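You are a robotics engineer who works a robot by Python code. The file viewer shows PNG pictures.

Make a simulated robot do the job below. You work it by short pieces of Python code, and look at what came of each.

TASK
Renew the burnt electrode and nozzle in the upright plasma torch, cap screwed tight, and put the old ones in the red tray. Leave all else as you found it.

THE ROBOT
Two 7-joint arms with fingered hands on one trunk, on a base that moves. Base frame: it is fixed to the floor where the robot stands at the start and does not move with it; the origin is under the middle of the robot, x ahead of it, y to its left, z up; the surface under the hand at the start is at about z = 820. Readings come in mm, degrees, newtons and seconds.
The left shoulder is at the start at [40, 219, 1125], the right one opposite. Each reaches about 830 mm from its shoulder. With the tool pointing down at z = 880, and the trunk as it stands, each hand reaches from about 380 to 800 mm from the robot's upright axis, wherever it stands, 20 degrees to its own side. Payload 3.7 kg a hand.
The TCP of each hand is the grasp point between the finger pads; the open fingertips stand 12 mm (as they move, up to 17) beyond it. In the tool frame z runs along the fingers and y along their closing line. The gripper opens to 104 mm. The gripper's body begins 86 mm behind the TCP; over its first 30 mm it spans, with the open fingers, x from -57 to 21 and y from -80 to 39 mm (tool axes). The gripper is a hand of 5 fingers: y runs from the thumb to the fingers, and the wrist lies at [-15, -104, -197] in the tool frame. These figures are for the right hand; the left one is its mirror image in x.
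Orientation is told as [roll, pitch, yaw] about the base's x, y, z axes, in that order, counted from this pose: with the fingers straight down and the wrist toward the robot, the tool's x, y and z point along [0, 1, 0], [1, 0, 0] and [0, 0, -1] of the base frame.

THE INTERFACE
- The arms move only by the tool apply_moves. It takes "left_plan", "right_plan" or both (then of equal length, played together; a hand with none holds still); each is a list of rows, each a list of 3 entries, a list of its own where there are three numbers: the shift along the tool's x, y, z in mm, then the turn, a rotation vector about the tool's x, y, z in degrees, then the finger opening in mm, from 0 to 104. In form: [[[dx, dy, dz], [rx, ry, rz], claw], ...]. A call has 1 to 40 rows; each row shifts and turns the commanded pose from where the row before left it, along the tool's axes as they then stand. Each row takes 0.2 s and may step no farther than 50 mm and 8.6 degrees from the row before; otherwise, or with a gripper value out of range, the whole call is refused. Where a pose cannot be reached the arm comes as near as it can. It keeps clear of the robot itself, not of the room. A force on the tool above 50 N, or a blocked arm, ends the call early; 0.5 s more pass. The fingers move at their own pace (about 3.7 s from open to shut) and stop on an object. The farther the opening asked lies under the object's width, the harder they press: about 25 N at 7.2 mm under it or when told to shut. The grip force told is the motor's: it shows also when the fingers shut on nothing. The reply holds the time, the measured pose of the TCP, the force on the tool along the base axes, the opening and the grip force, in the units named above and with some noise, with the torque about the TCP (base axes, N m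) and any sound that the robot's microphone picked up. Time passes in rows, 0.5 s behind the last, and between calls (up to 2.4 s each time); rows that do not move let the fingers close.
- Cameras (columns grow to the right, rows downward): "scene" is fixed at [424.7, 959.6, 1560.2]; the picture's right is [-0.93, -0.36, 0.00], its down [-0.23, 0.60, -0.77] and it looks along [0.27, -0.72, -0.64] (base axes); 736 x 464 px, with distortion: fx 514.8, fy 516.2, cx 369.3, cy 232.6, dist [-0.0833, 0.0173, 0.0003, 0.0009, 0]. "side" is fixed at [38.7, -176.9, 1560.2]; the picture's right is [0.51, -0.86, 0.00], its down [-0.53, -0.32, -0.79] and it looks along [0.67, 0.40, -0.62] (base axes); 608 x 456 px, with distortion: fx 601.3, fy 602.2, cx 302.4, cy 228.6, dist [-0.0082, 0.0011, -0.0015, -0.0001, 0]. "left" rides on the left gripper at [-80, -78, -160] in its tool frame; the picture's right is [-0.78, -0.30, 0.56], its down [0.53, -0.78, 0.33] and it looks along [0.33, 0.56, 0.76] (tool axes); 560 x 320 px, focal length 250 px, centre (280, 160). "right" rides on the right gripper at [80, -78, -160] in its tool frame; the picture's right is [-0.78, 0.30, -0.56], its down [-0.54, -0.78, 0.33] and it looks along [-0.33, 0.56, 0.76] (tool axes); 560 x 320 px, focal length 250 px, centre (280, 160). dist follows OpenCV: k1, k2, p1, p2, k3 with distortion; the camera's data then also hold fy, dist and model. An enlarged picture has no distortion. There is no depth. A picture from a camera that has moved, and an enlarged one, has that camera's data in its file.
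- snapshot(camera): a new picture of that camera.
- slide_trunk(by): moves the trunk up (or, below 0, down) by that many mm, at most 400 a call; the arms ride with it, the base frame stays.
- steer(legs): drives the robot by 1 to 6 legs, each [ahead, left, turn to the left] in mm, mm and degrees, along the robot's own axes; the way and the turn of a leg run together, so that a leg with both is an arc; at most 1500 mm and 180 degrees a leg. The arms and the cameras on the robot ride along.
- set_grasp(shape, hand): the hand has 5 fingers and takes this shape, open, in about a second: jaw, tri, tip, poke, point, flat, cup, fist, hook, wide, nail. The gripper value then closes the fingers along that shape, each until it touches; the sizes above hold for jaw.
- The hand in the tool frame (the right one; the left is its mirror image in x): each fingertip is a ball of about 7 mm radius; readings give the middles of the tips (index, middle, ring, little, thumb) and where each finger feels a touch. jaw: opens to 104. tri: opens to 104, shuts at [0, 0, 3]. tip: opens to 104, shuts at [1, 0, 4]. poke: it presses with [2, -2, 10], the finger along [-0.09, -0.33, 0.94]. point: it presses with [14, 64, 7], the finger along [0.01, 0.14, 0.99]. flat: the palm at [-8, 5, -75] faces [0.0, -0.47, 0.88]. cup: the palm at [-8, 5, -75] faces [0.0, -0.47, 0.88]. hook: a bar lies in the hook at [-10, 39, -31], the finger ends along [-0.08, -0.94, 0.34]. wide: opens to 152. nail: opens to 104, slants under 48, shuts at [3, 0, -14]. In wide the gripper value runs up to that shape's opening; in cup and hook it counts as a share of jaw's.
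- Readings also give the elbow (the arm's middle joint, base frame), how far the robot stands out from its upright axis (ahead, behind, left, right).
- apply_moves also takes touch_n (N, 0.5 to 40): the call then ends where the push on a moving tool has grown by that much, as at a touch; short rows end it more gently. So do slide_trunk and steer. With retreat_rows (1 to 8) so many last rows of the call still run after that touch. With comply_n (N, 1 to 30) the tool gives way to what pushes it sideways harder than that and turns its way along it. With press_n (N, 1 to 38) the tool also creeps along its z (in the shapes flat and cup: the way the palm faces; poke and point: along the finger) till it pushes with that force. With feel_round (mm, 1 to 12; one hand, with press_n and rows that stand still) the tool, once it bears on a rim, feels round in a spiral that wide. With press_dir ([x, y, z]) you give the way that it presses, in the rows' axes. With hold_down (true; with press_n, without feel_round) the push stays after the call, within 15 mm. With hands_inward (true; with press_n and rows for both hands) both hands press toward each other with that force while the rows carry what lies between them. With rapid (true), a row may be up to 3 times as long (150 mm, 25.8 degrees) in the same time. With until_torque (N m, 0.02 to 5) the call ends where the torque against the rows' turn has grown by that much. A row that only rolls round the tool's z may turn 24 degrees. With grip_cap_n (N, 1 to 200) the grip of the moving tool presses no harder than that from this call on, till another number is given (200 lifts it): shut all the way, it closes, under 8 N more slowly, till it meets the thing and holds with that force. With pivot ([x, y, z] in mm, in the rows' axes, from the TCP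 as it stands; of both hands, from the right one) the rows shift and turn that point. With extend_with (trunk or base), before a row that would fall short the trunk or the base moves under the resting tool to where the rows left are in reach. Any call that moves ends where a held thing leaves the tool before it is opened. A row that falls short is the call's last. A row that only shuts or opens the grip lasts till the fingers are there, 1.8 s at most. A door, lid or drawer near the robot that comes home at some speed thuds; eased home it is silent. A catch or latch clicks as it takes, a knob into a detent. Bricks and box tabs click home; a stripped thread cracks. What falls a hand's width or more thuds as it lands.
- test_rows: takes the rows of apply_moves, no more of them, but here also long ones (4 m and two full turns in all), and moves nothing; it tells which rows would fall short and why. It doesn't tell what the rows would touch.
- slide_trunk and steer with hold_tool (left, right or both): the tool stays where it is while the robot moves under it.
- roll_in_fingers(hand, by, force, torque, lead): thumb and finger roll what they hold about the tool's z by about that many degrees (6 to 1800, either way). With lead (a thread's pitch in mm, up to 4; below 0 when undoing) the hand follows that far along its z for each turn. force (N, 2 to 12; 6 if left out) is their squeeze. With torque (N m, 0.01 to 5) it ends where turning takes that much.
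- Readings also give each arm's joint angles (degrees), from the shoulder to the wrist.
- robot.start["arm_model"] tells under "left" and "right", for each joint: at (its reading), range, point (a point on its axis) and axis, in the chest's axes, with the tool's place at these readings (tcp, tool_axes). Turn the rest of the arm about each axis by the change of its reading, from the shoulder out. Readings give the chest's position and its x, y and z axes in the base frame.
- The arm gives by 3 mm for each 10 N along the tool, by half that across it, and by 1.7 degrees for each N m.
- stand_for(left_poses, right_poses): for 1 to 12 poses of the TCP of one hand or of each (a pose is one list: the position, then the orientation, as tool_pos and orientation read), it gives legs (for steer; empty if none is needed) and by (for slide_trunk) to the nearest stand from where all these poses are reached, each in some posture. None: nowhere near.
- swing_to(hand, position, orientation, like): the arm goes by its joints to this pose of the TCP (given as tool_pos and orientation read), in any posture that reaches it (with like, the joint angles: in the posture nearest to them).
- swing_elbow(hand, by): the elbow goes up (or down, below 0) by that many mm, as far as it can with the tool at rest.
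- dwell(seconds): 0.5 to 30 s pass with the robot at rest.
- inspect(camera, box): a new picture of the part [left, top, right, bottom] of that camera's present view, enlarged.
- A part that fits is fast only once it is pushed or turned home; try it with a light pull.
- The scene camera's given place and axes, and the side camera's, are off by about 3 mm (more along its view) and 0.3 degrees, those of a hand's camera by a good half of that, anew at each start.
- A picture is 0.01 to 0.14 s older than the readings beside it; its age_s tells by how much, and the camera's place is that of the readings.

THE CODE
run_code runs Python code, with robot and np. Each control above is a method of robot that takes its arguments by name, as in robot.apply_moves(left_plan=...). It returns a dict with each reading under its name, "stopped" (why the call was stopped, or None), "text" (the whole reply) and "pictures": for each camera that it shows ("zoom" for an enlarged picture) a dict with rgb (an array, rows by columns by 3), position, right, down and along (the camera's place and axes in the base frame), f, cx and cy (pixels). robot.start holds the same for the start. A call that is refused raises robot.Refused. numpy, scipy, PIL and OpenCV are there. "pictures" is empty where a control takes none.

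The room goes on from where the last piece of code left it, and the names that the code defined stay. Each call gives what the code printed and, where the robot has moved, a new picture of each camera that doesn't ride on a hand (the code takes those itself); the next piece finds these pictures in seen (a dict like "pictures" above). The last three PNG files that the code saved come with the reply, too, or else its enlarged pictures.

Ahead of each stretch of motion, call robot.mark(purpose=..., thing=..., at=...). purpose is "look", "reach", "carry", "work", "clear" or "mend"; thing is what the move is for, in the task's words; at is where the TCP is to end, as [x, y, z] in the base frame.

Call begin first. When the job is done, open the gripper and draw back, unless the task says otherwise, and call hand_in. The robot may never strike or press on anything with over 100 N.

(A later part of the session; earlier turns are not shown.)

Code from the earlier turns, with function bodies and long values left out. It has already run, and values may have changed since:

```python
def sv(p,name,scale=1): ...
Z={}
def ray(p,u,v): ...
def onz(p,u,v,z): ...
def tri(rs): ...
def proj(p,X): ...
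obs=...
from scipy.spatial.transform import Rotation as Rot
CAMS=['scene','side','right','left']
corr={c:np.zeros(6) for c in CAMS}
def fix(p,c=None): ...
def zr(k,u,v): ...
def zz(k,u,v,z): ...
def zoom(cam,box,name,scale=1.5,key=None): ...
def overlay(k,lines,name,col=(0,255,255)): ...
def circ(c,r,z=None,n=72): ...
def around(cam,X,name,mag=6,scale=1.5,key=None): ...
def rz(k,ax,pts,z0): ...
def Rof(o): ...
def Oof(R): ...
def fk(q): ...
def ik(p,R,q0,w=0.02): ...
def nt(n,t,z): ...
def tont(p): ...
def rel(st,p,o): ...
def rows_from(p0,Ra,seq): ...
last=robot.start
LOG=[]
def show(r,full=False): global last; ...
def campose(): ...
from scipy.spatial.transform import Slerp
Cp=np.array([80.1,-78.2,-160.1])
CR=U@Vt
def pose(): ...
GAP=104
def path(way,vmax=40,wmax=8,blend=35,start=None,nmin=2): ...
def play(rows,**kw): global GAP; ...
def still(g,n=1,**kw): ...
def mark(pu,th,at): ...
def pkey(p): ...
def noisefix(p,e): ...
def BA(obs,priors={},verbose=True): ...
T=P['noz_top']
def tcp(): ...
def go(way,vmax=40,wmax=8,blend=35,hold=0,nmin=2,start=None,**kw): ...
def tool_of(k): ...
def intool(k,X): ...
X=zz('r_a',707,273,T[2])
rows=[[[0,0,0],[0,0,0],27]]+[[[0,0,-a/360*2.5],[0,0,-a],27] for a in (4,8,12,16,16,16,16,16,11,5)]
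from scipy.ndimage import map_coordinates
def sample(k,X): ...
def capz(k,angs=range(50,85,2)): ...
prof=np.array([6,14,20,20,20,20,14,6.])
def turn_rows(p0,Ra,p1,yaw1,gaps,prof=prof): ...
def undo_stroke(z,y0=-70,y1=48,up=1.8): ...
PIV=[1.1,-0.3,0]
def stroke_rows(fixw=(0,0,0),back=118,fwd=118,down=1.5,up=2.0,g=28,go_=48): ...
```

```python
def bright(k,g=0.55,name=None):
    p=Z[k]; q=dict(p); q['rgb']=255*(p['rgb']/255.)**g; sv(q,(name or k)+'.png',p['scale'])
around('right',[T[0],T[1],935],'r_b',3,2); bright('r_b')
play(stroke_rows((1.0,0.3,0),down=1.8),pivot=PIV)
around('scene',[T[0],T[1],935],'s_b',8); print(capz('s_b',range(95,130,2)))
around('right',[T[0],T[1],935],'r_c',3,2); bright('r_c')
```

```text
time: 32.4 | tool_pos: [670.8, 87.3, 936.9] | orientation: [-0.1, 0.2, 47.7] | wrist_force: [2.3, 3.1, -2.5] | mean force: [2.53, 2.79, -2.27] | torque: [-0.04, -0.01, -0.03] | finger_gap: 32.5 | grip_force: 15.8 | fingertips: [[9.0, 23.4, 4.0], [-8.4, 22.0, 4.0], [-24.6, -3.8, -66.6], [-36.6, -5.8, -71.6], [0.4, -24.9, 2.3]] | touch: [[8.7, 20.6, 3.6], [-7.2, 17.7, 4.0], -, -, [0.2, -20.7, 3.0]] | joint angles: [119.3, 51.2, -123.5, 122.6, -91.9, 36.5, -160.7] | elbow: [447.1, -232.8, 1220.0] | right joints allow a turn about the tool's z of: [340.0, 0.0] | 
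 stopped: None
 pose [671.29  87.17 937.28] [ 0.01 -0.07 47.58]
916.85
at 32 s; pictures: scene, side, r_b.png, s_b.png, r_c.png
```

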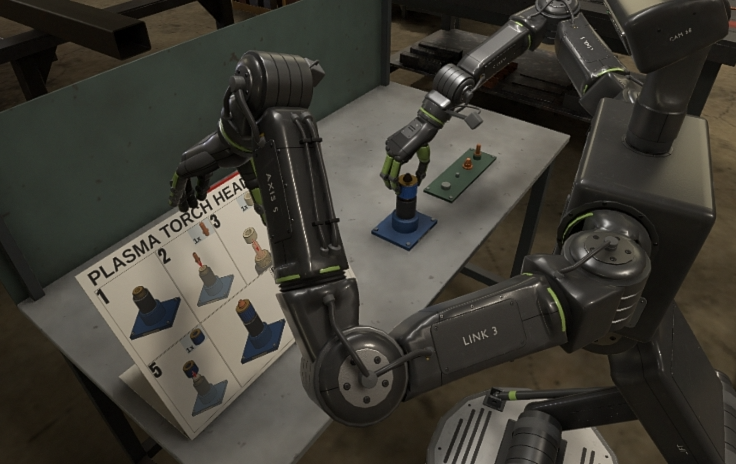

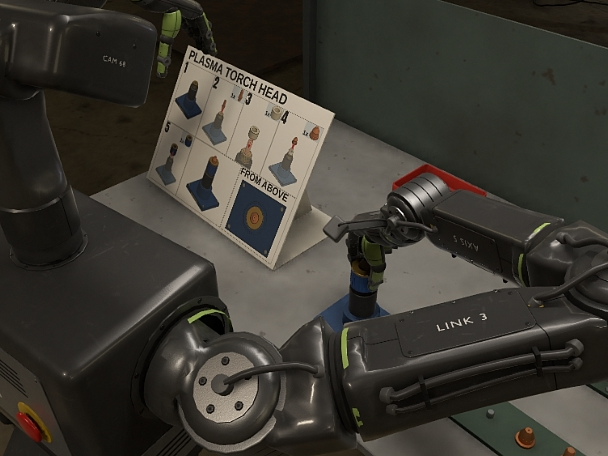

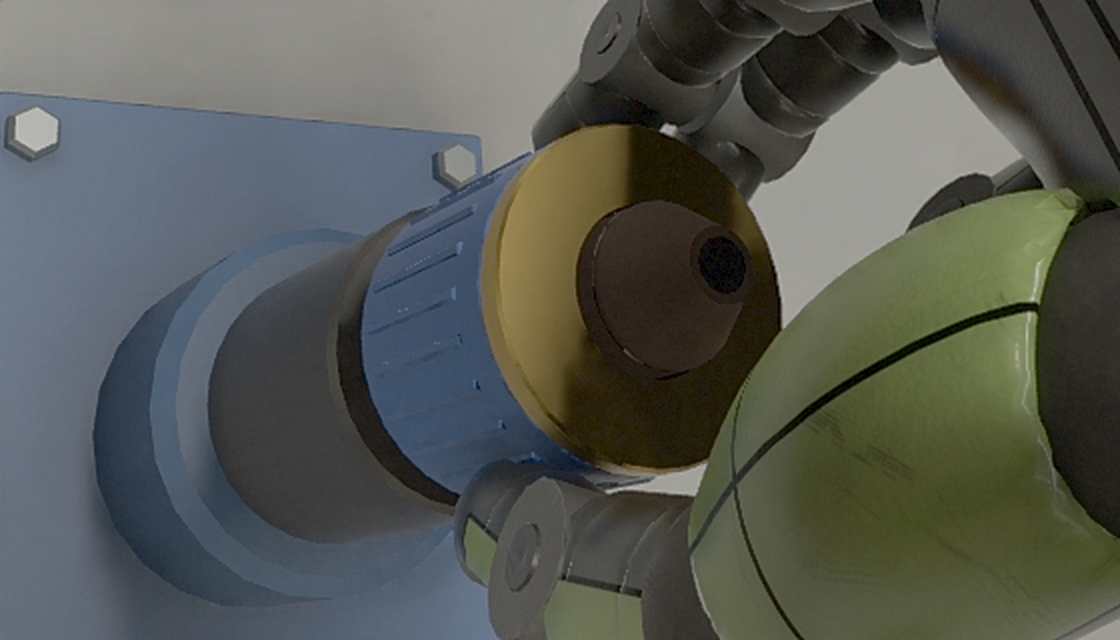

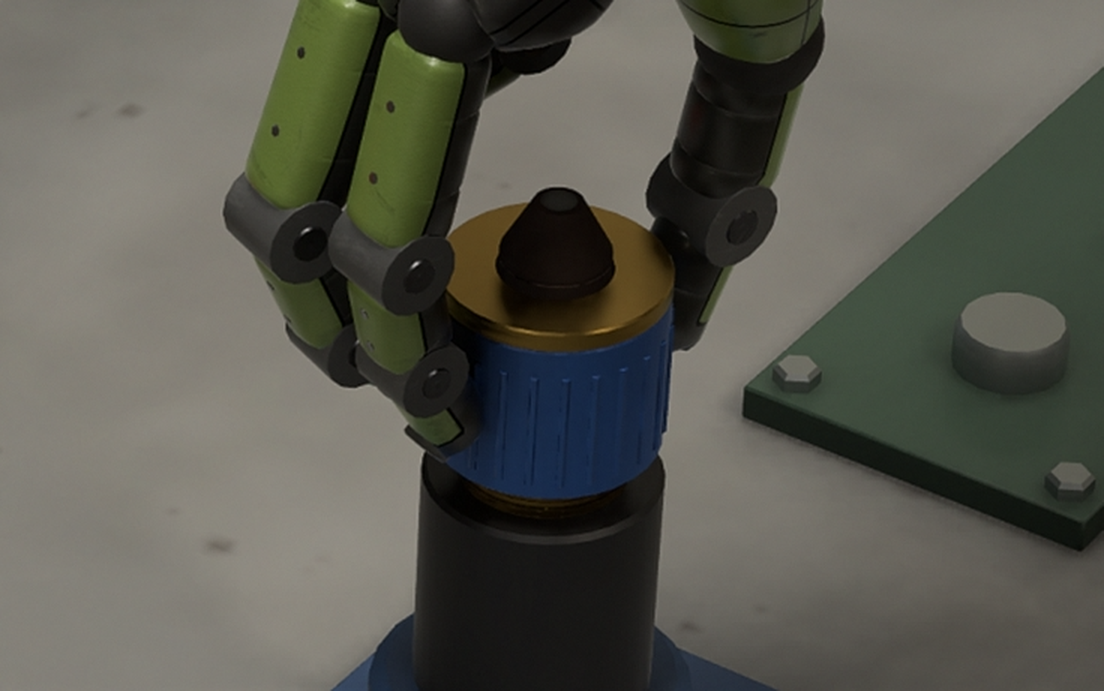

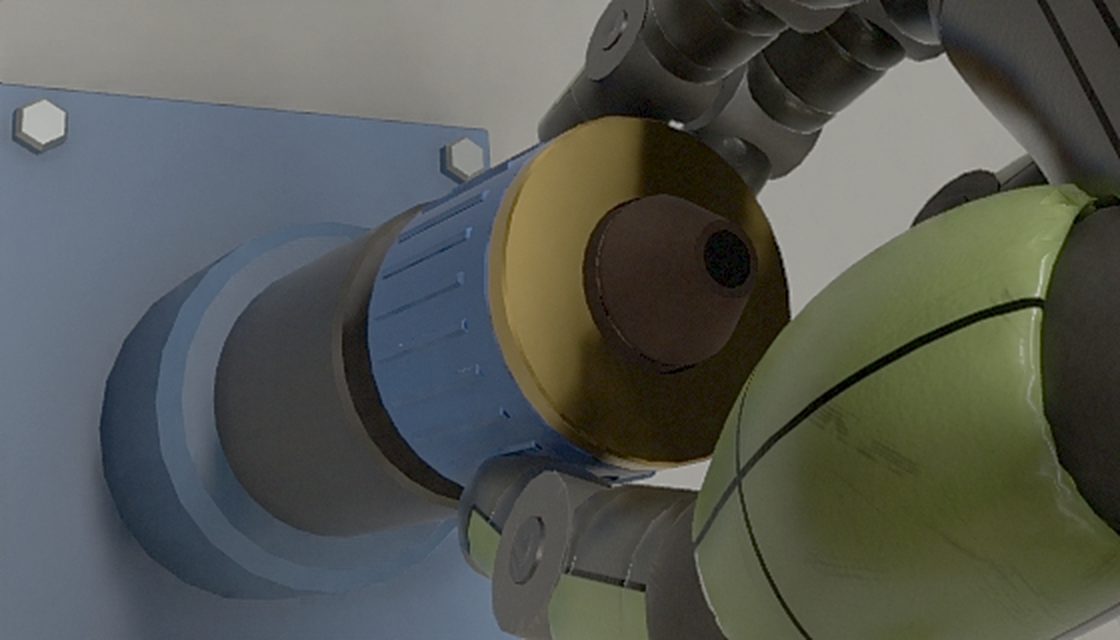

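```python
for k,u,v in [('r_b',722,264),('r_c',728,258)]:
    X=zz(k,u,v,T[2]); print(X,intool(k,X),intool(k,[X[0],X[1],933]))
obs['noz_top']+=[('r_a',707,273),('r_b',722,264),('r_c',728,258)]
obs['bC']+=[('r_a',369,123),('r_b',458,163),('r_c',466,158)]
obs['bD']+=[('r_b',36,130),('r_c',44,122)]
obs['pB']+=[('r_a',832,246)]
P=BA(obs); T=P['noz_top']
nstroke=4; zprev=capz('s_b',range(95,130,2)); print(zprev)
for i in range(2):
    play(stroke_rows((0.3,0.6,0) if i==0 else (0,0,0),down=1.6,up=2.2),pivot=PIV); nstroke+=1
    around('scene',[T[0],T[1],935],'s_b',8); z=capz('s_b',range(95,130,2)); print(nstroke,z)
    fz=[v for k,v in last.items() if 'mean force' in k and 'left' not in k][0][2]
    if z-zprev>0.9 or fz>-1.2: break
    zprev=z
print([k for k in last])
```

```text
[670.21  87.79 965.67] [  0.72   0.64 -28.42] [0.79 0.52 4.25]
[671.44  88.25 965.67] [  0.62   0.93 -28.39] [0.62 0.89 4.28]
{'scene': array([ 61.61, -97.68, 304.66,  -0.27,  -0.14,  -0.05]), 'side': array([ 69.16,  14.21, 188.08,   3.56,  -4.19,  -0.02]), 'right': array([37.62, 10.5 , 55.75,  0.53, -1.88,  0.88]), 'left': array([ 48.47, -36.89,  35.54,   2.11,  -1.02,  -0.53])} 59688.360581333385
[array([35.06, 45.49,  0.23,  3.25, -2.05,  2.88]), array([ 2.47, -5.86, -2.78, -0.08, -0.53, -0.13]), array([-26.24,   3.33,  -0.26,  -0.06,   1.21,  -0.32]), array([-14.25,   0.49,  15.81,  -0.24,   0.66,   0.55]), array([  5.84, -11.23, -17.78,  -0.75,  -0.06,  -1.55]), array([  4.86, -11.52, -18.18,  -0.75,  -0.08,  -1.55]), array([-10.74, -12.69,  25.28,  -0.35,   0.43,   0.11])]
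{'noz_top': array([ 642.26,   76.63, 1035.35]), 'bA': array([621.64, 122.84, 952.76]), 'bB': array([602.66,  54.14, 951.82]), 'bC': array([664.27,  51.67, 955.35]), 'capPeg': array([608.51, -44.97, 947.73]), 'ringPeg': array([597.65, -85.72, 947.56]), 'newnoz': array([ 588.5 , -123.74,  955.84]), 'newel': array([ 578.99, -161.39,  966.23]), 'pA': array([637.56, -25.88, 939.49]), 'pB': array([596.29, -17.29, 938.54]), 'pC': array([ 594.59, -185.9 ,  939.16]), 'pD': array([ 552.14, -176.42,  939.06]), 'sp': array([ 710.41, -136.52,  947.89]), 'bD': array([669.66, 101.2 , 950.87]), 'lab1': array([843.78, 129.34, 995.94]), 'lab2': array([843.65, 129.77, 983.66]), 'lab3': array([837.72,  86.82, 990.48]), 'lab4': array([836.72,  87.23, 978.65])}
908.0
time: 39.6 | tool_pos: [669.6, 88.2, 937.7] | orientation: [0.5, 0.2, 47.1] | wrist_force: [0.4, 0.2, -1.9] | mean force: [0.37, 1.36, -1.63] | torque: [-0.01, 0.0, -0.05] | finger_gap: 32.4 | grip_force: 15.6 | fingertips: [[9.0, 23.4, 4.0], [-8.3, 21.6, 3.8], [-24.6, -3.8, -66.6], [-37.0, -5.5, -71.7], [0.4, -24.9, 2.3]] | touch: [[9.7, 20.3, 4.0], [-6.3, 17.9, 4.0], -, -, [0.3, -20.3, 3.0]] | joint angles: [119.6, 50.7, -123.8, 122.4, -91.5, 36.4, -160.1] | elbow: [448.4, -228.0, 1223.6] | right joints allow a turn about the tool's z of: [340.0, 0.0] | 
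 stopped: None
 pose [670.54  87.87 936.79] [ 0.49  0.24 47.07]
5 914.6
['stopped', 'text', 'time', 'left_tool_pos', 'left_orientation', 'left_wrist_force', 'left_mean force', 'left_torque', 'left_finger_gap', 'left_grip_force', 'left_shape', 'left_fingertips', 'left_joint angles', 'left_elbow', 'right_tool_pos', 'right_orientation', 'right_wrist_force', 'right_mean force', 'right_torque', 'right_finger_gap', 'right_grip_force', 'right_shape', 'right_fingertips', 'right_touch', 'right_joint angles', 'right_elbow', "right joints allow a turn about the tool's z of", 'trunk travel left (down, up)', 'robot x, y, heading', 'stands out', 'chest position', 'chest axes', 'pictures']
at 40 s; pictures: scene, side, s_b.png
```

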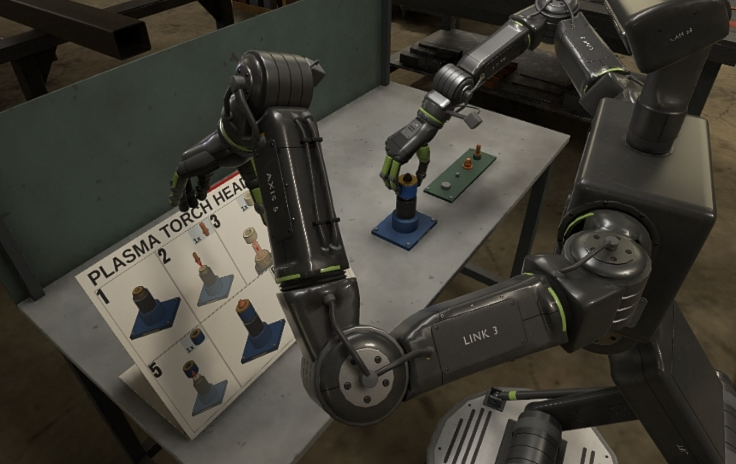

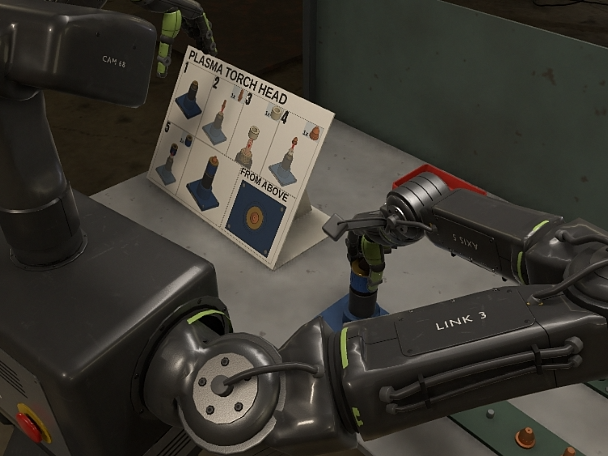

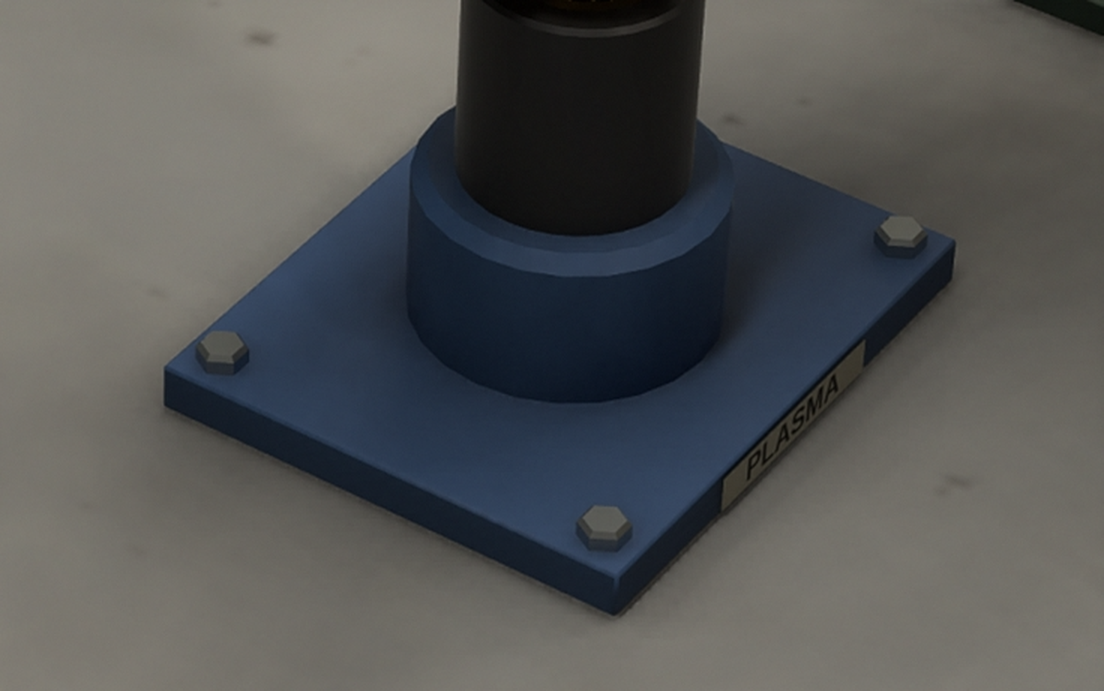

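```python
obs['bC']=obs['bC'][:-2]; obs['bD']=obs['bD'][:-2]
obs['bD']+=[('r_b',458,163),('r_c',466,158)]; obs['bA']+=[('r_b',36,130),('r_c',44,122)]
for c in CAMS: corr[c]=np.zeros(6)
P=BA(obs); T=P['noz_top']
around('scene',[T[0],T[1],935],'s_b',8); print(capz('s_torch',range(95,130,2)),capz('s_b',range(95,130,2)))
for l in LOG: print(l['time'],l['chest position'],l['robot x, y, heading'],l['left_tool_pos'],l['chest axes'][2])
```

```text
{'scene': array([-0.58, -0.61,  5.61, -0.01,  0.19,  0.03]), 'side': array([ 0.36,  3.02, -0.87,  0.05,  0.04, -0.09]), 'right': array([-1.3 , -1.67,  1.45,  0.14,  0.23,  0.12]), 'left': array([-2.28, -0.47, -1.01, -0.06,  0.06,  0.06])} 35.950803416750254
[array([ 0.76, -0.16,  0.82, -0.07, -0.09, -0.  ]), array([ 0.09,  0.15,  0.19,  0.  ,  0.02, -0.01]), array([ 0.39, -0.01,  0.37,  0.05, -0.07, -0.07]), array([-0.39,  0.31, -0.95,  0.05,  0.06,  0.02]), array([-0.03,  0.18, -0.02,  0.  , -0.01, -0.01]), array([-0.77, -0.26, -0.5 , -0.02,  0.  ,  0.03]), array([-0.04, -0.08,  0.22,  0.03, -0.01,  0.01])]
{'noz_top': array([668.9 ,  89.09, 965.77]), 'bA': array([642.19, 150.31, 832.86]), 'bB': array([614.71,  49.94, 832.88]), 'bC': array([695.94,  28.  , 832.89]), 'capPeg': array([620.59, -89.52, 836.88]), 'ringPeg': array([ 604.76, -147.43,  836.87]), 'newnoz': array([ 590.05, -200.19,  852.44]), 'newel': array([ 575.63, -253.17,  869.29]), 'pA': array([659.66, -66.77, 830.62]), 'pB': array([597.82, -50.08, 830.59]), 'pC': array([ 598.07, -292.51,  830.58]), 'pD': array([ 536.38, -275.71,  830.59]), 'sp': array([ 769.4 , -228.72,  836.9 ]), 'bD': array([723.3 , 128.3 , 832.85]), 'lab1': array([1018.78,  158.64,  846.73]), 'lab2': array([1019.88,  158.84,  826.05]), 'lab3': array([999.79,  91.35, 846.67]), 'lab4': array([999.65,  91.26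, 826.83])}
915.0 917.55
2.7 [263.7, 243.3, 1124.2] [254.8, 241.7, -5.2] [791.1, 510.1, 1142.2] [0.0026, 0.0011, 1.0]
3.6 [261.4, 243.8, 1125.7] [254.8, 241.7, -5.2] [790.6, 509.8, 1142.2] [0.0019, 0.0006, 1.0]
6.3 [261.7, 244.1, 1125.8] [254.8, 241.7, -5.2] [790.7, 510.0, 1142.1] [0.0021, 0.0009, 1.0]
7.6 [261.8, 244.3, 1125.6] [254.8, 241.7, -5.2] [790.7, 510.0, 1142.1] [0.0023, 0.0011, 1.0]
9.1 [261.2, 243.6, 1126.0] [254.8, 241.7, -5.2] [790.7, 510.2, 1142.1] [0.0022, 0.0014, 1.0]
11.9 [261.4, 243.0, 1124.2] [254.7, 241.7, -5.2] [789.9, 508.0, 1141.5] [0.0025, 0.0007, 1.0]
17.8 [262.9, 242.8, 1123.3] [254.8, 241.7, -5.2] [791.6, 509.9, 1141.5] [0.0039, 0.0002, 1.0]
25.2 [262.5, 242.2, 1124.8] [254.8, 241.7, -5.2] [791.3, 509.9, 1141.6] [0.0031, 0.0003, 1.0]
32.4 [262.1, 242.5, 1125.3] [254.8, 241.7, -5.2] [791.1, 510.3, 1141.6] [0.0027, 0.0006, 1.0]
39.6 [261.6, 243.1, 1126.0] [254.7, 241.7, -5.2] [790.6, 508.3, 1142.3] [0.0022, 0.0004, 1.0]
at 40 s; pictures: s_b.png
```

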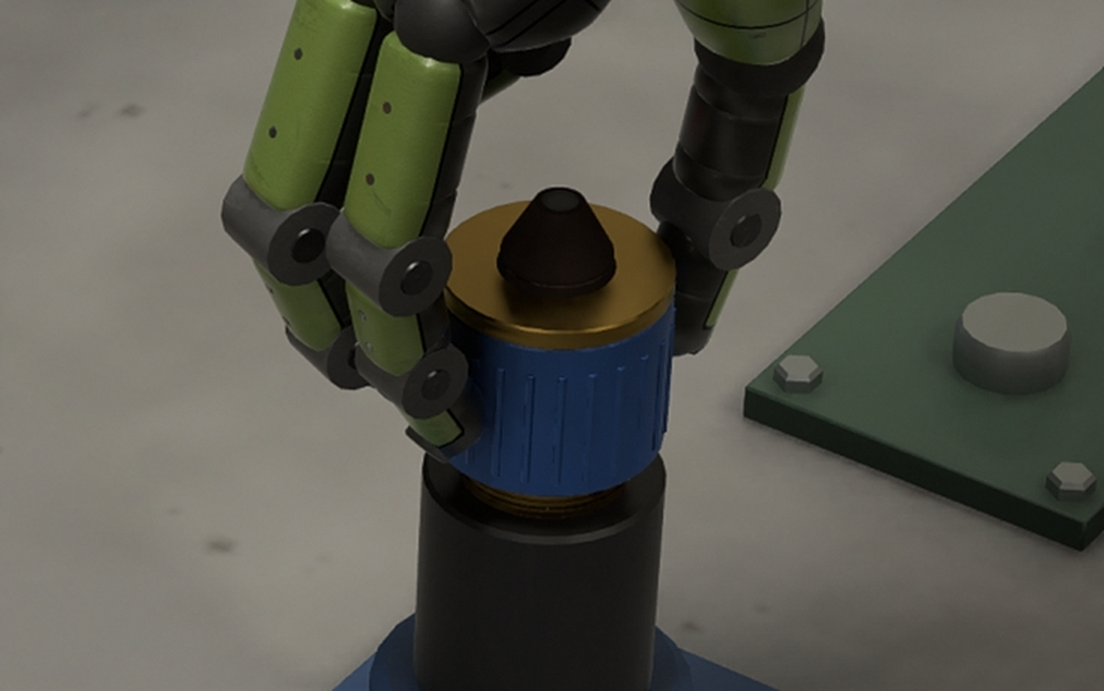

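```python
zprev=917.55
for i in range(4):
    mark('work','cap',[T[0],T[1],last['right_tool_pos'][2]+1])
    play(stroke_rows((0,0.2,0) if i==0 else (0,0,0),down=1.6 if i==0 else 2.2,up=2.8),pivot=PIV); nstroke+=1
    around('scene',[T[0],T[1],935],'s_b',8); z=capz('s_b',range(95,130,2)); print(nstroke,z)
    f=np.array(last['right_mean force'])
    if z-zprev>0.9 or z-zprev<0.25 or f[2]>-1.3 or np.hypot(*f[:2])>6 or last['stopped']: break
    zprev=z
```

```text
time: 45.5 | tool_pos: [670.2, 87.2, 936.1] | orientation: [0.2, 0.1, 47.3] | wrist_force: [0.4, 2.0, -3.6] | mean force: [0.62, 1.96, -3.23] | torque: [0.03, -0.01, -0.03] | finger_gap: 32.2 | grip_force: 14.4 | fingertips: [[9.0, 24.6, 4.4], [-8.8, 23.0, 3.7], [-24.6, -3.8, -66.6], [-37.0, -5.8, -69.8], [0.4, -24.9, 2.3]] | touch: [[8.5, 19.3, 4.0], [-7.4, 18.8, 4.1], -, -, [0.3, -20.1, 2.6]] | joint angles: [119.8, 50.9, -123.8, 122.6, -91.4, 36.5, -160.4] | elbow: [447.6, -229.5, 1221.5] | right joints allow a turn about the tool's z of: [340.0, 0.0] | 
 stopped: None
 pose [670.16  87.71 937.66] [ 0.26  0.06 47.3 ]
6 918.05
time: 52.0 | tool_pos: [669.4, 88.1, 937.4] | orientation: [0.3, 0.0, 47.7] | wrist_force: [2.5, 0.8, -4.8] | mean force: [2.73, 0.33, -5.14] | torque: [0.02, -0.01, -0.04] | finger_gap: 31.5 | grip_force: 12.6 | fingertips: [[8.7, 24.2, 5.4], [-9.6, 21.2, 3.7], [-24.9, -5.3, -66.0], [-37.5, -6.3, -71.5], [-0.4, -25.8, 2.7]] | touch: [[7.6, 20.5, 4.8], [-5.4, 18.0, 4.3], -, -, [-0.2, -21.1, 2.8]] | joint angles: [118.2, 51.5, -121.7, 122.5, -91.5, 37.6, -161.0] | elbow: [447.0, -232.3, 1213.7] | right joints allow a turn about the tool's z of: [340.0, 0.0] | 
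 stopped: None
 pose [669.5   89.25 938.44] [ 0.43  0.05 47.6 ]
7 918.5
time: 58.9 | tool_pos: [669.0, 87.5, 938.5] | orientation: [0.3, 0.3, 47.3] | wrist_force: [0.5, 2.6, -5.0] | mean force: [1.02, 1.82, -3.8] | torque: [0.03, -0.06, -0.01] | finger_gap: 31.7 | grip_force: 14.3 | fingertips: [[9.0, 24.9, 4.1], [-9.1, 23.0, 3.7], [-24.6, -3.9, -66.3], [-37.0, -6.3, -70.3], [0.8, -25.5, 2.9]] | touch: [[6.6, 19.8, 4.2], [-6.7, 19.0, 3.6], -, -, [0.4, -19.4, 2.9]] | joint angles: [119.2, 51.1, -122.8, 122.6, -91.4, 37.2, -160.4] | elbow: [448.5, -233.5, 1218.1] | right joints allow a turn about the tool's z of: [340.0, 0.0] | 
 stopped: None
 pose [669.12  88.35 938.68] [ 0.35  0.24 47.21]
8 919.05
time: 64.9 | tool_pos: [668.8, 86.4, 937.4] | orientation: [0.3, 0.0, 47.2] | wrist_force: [0.1, 2.3, -6.4] | mean force: [0.4, 2.32, -5.38] | torque: [0.03, -0.05, -0.02] | finger_gap: 32.9 | grip_force: 16.5 | fingertips: [[9.0, 24.9, 4.1], [-9.1, 23.0, 3.7], [-25.0, -3.9, -65.4], [-37.0, -6.3, -70.3], [0.8, -25.5, 2.9]] | touch: [[6.5, 21.5, 3.9], [-6.9, 19.2, 4.1], -, -, [0.0, -20.5, 2.5]] | joint angles: [118.3, 51.8, -121.8, 122.8, -92.1, 37.7, -160.4] | elbow: [446.1, -235.0, 1216.8] | right joints allow a turn about the tool's z of: [350.0, 0.0] | 
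 stopped: None
 pose [669.59  88.37 937.86] [ 0.26 -0.01 47.41]
9 919.55
at 65 s; pictures: scene, side, s_b.png
```

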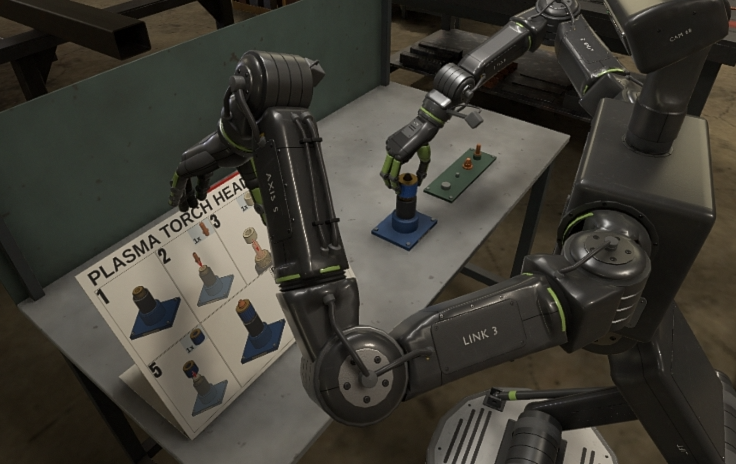

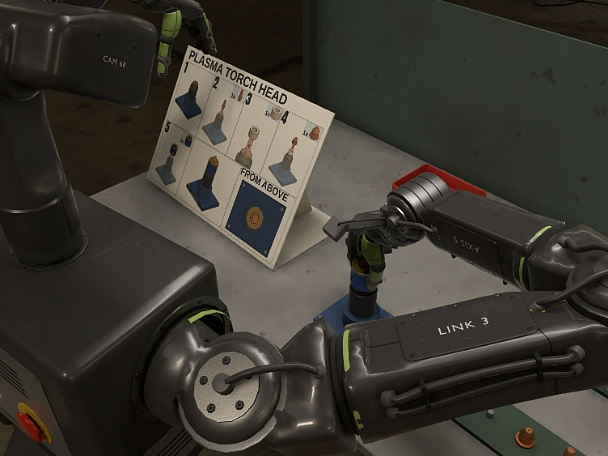

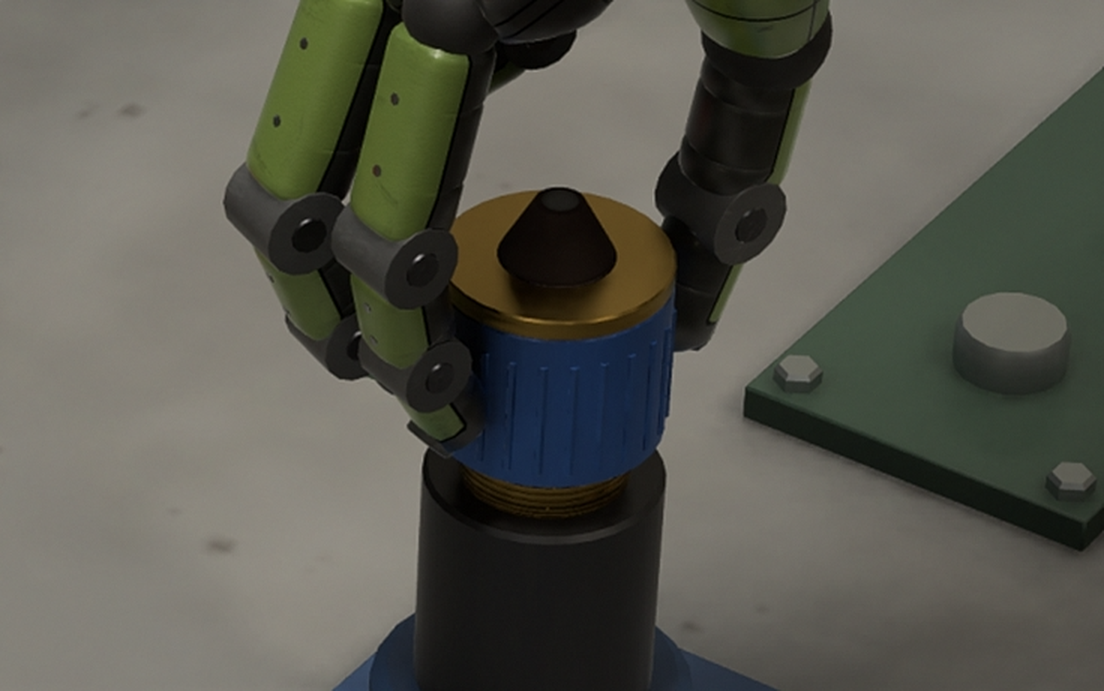

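```python
zprev=919.55
for i in range(5):
    mark('work','cap',[T[0],T[1],last['right_tool_pos'][2]+1])
    f=np.array(last['right_mean force'])
    play(stroke_rows((f[0]*.15,f[1]*.15,0),down=1.4,up=2.8),pivot=PIV); nstroke+=1
    around('scene',[T[0],T[1],935],'s_b',8); z=capz('s_b',range(95,130,2)); print(nstroke,z)
    f=np.array(last['right_mean force'])
    if z-zprev>0.9 or z-zprev<0.25 or f[2]>-1.3 or np.hypot(*f[:2])>6 or last['stopped']: break
    zprev=z
```

```text
time: 71.5 | tool_pos: [668.1, 88.1, 941.7] | orientation: [0.1, 0.2, 47.2] | wrist_force: [-0.4, 0.5, 0.0] | mean force: [-0.03, 1.24, -0.53] | torque: [-0.02, -0.01, 0.01] | finger_gap: 33.0 | grip_force: 18.2 | fingertips: [[9.1, 22.9, 4.4], [-9.1, 23.0, 3.7], [-25.3, -5.1, -65.3], [-37.0, -6.3, -70.3], [0.1, -25.9, 2.6]] | touch: [[7.1, 19.1, 4.6], [-6.6, 20.1, 3.4], -, -, [-1.1, -20.7, 2.6]] | joint angles: [118.9, 51.3, -122.1, 122.7, -91.9, 37.7, -160.0] | elbow: [449.5, -234.2, 1219.9] | right joints allow a turn about the tool's z of: [340.0, 0.0] | 
 stopped: None
 pose [668.69  88.79 940.62] [ 0.19  0.02 47.15]
10 921.85
at 71 s; pictures: scene, side, s_b.png
```

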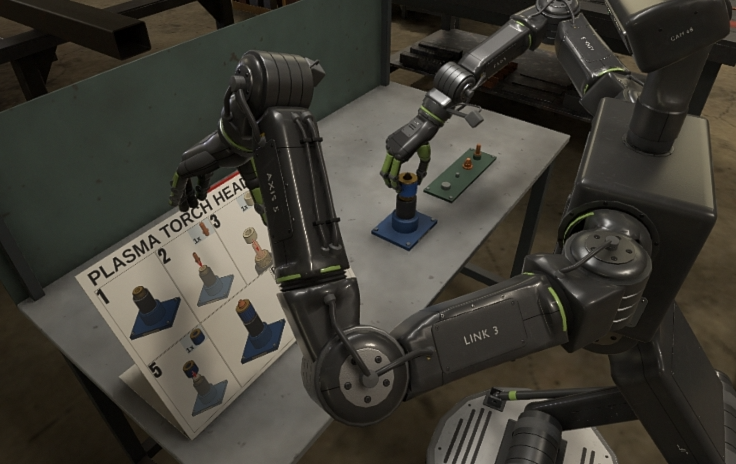

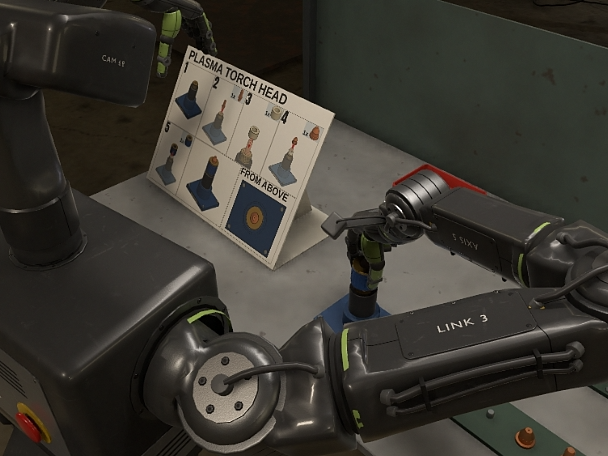

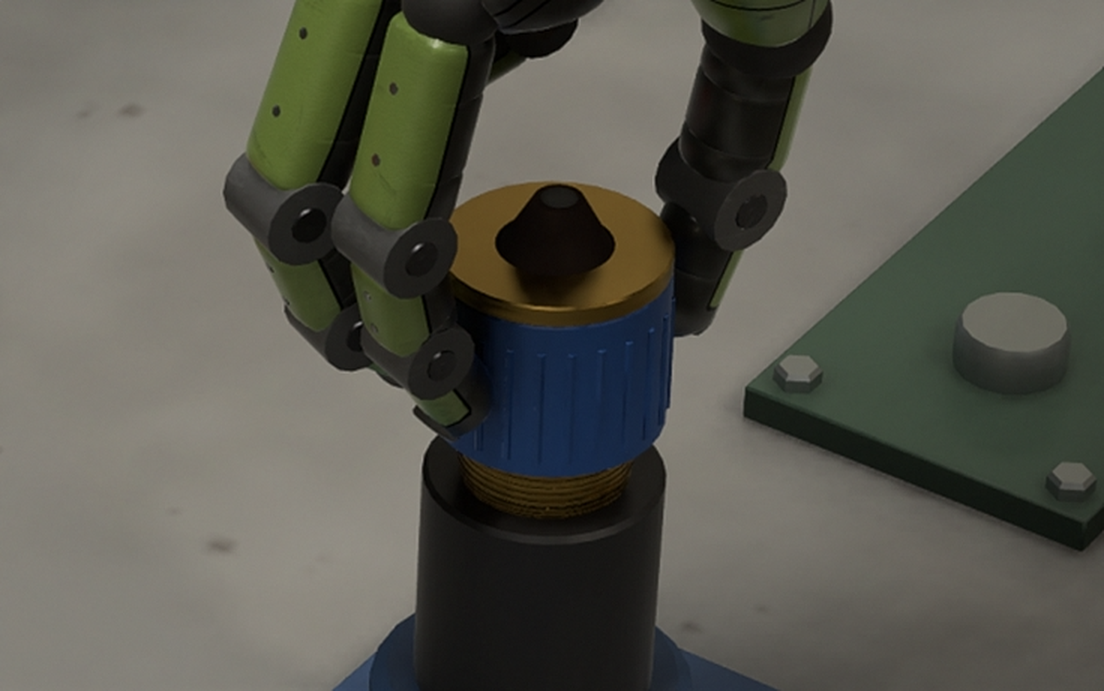

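```python
around('right',[T[0],T[1],935],'r_capfree',3,2)
def shift(dws,g=None,**kw):
    R=tcp()[1]
    return play([[[float(v) for v in R.T@np.array(d,float)],[0,0,0],GAP if g is None else g] for d in dws],**kw)
mark('carry','cap',[T[0],T[1],1000])
shift([[0,0.5,1.0],[0,0,2],[0,0,3],[0,0,4],[0,0,6],[0,0,8],[0,0,10],[0,0,10],[0,0,10],[0,0,6]])
around('scene',[T[0],T[1],965],'s_b',6)
around('right',[T[0],T[1],975],'r_d',3,2); bright('r_d')
around('side',[T[0],T[1],950],'d_b',7)
```

```text
time: 74.2 | tool_pos: [668.7, 87.8, 1002.0] | orientation: [0.3, 0.4, 47.3] | wrist_force: [-0.2, -0.1, -0.5] | torque: [0.0, -0.02, -0.03] | finger_gap: 32.9 | grip_force: 16.5 | fingertips: [[9.1, 22.9, 4.4], [-9.1, 23.0, 3.7], [-25.3, -5.1, -65.3], [-37.0, -6.3, -70.3], [0.1, -25.9, 2.6]] | touch: [[7.0, 19.1, 3.9], [-6.3, 18.1, 3.5], -, -, [0.8, -20.4, 2.9]] | joint angles: [125.2, 51.7, -117.2, 120.3, -78.7, 45.0, -166.8] | elbow: [438.0, -230.8, 1240.4] | right joints allow a turn about the tool's z of: [350.0, 0.0] | 
 stopped: None
 pose [ 670.55   87.37 1001.4 ] [ 0.34  0.39 47.44]
at 74 s; pictures: scene, side, s_b.png, r_d.png, d_b.png
```

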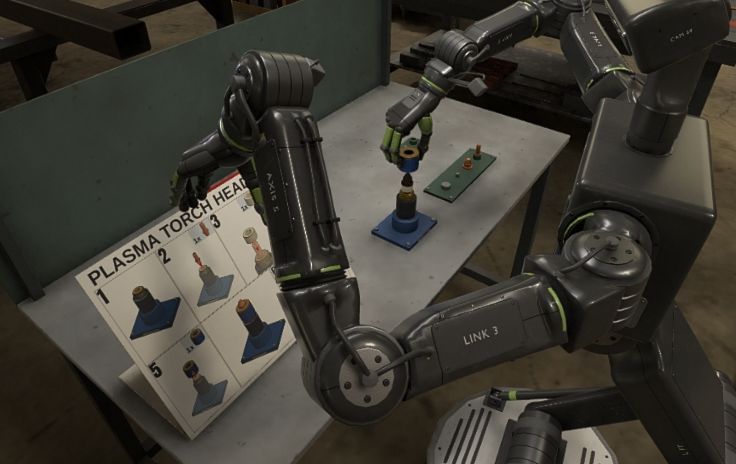

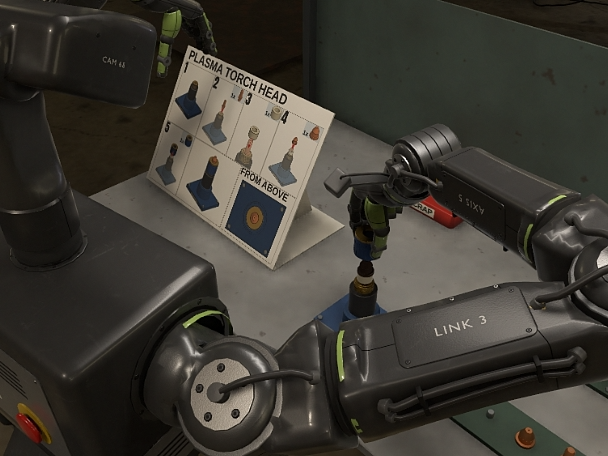

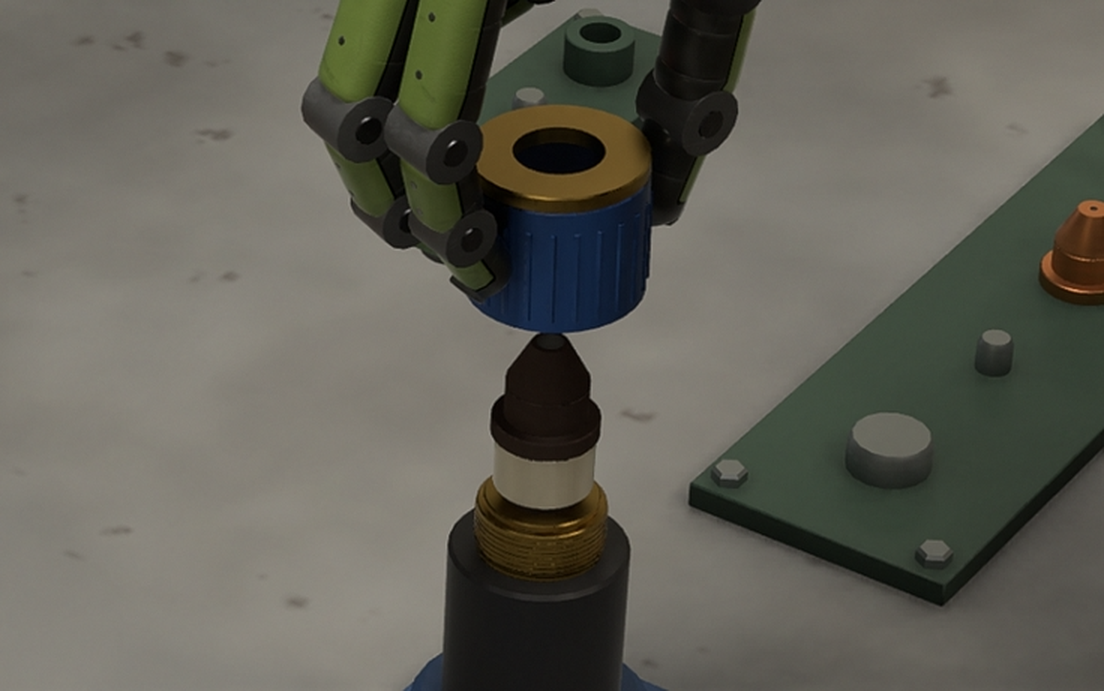

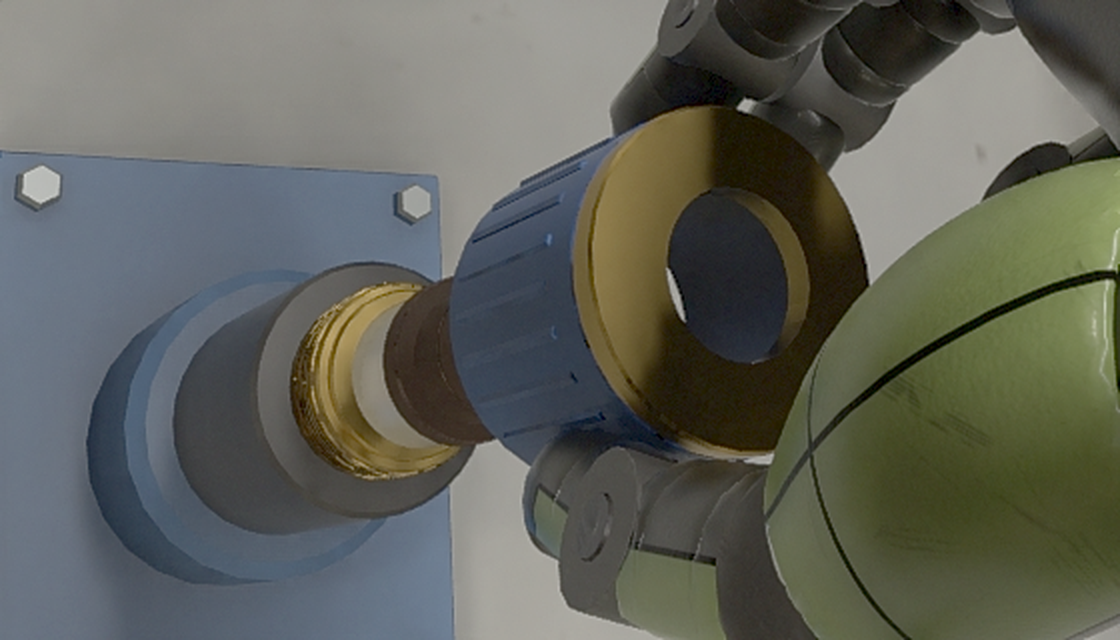

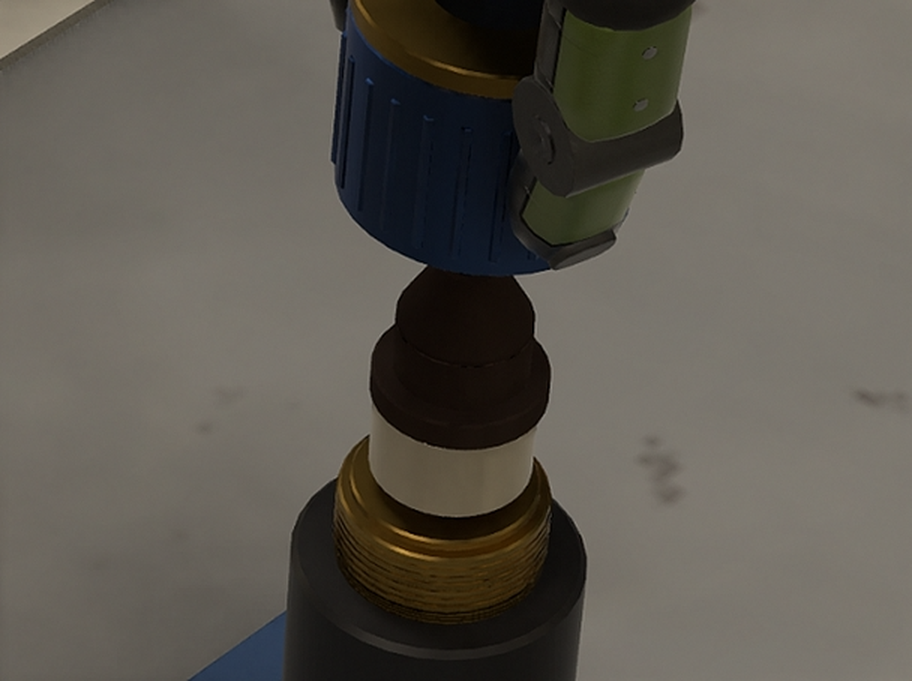

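```python
print('ring bot',rz('d_b',T,[(370,462),(400,503),(455,517),(510,503),(532,475)],926))
print('flange bot',rz('d_b',T,[(371,392),(410,437),(465,449),(520,437),(548,405)],940))
print('cone base',rz('d_b',T,[(397,325),(420,355),(470,367),(520,350)],953))
CPG=P['capPeg']
mark('carry','cap',[CPG[0],CPG[1],847])
go([([650,20,1002],[0,0,25],28),([CPG[0],CPG[1]-.8,930],[0,0,-5],28),([CPG[0],CPG[1]-.8,866],[0,0,-10],28)],blend=45)
around('scene',[CPG[0],CPG[1],850],'s_b',8)
around('right',[CPG[0],CPG[1],845],'r_e',2,2); bright('r_e',.7)
around('side',[CPG[0],CPG[1],850],'d_b',7)
for k in ('s_b','d_b'): overlay(k,[circ(CPG,21,866+15.3),circ(CPG,10.5,866+15.3),circ(CPG,21,866-19.2),circ(CPG,11)],k)
```

```text
ring bot (array([ 12.11, 926.59]), np.float64(1.02))
flange bot (array([ 13.24, 941.08]), np.float64(1.36))
cone base (array([  9.28, 953.25]), np.float64(0.93))
time: 76.8 | tool_pos: [622.8, -89.8, 864.9] | orientation: [0.1, 0.0, -10.0] | wrist_force: [0.4, -0.1, -0.8] | torque: [0.0, 0.02, 0.02] | finger_gap: 32.9 | grip_force: 16.9 | fingertips: [[9.1, 22.9, 4.4], [-9.1, 23.0, 3.7], [-25.3, -5.1, -65.3], [-37.0, -6.3, -70.3], [0.1, -25.9, 2.6]] | touch: [[7.4, 18.6, 4.0], [-5.2, 19.8, 4.4], -, -, [-0.1, -20.9, 3.7]] | joint angles: [105.8, 80.8, -122.2, 136.2, -136.9, 62.0, -105.8] | elbow: [319.9, -293.7, 1133.3] | right joints allow a turn about the tool's z of: [310.0, -30.0] | 
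 stopped: None
 pose [620.82 -90.64 864.85] [  0.25   0.07 -10.  ]
at 77 s; pictures: scene, side, r_e.png, s_b.png, d_b.png
```

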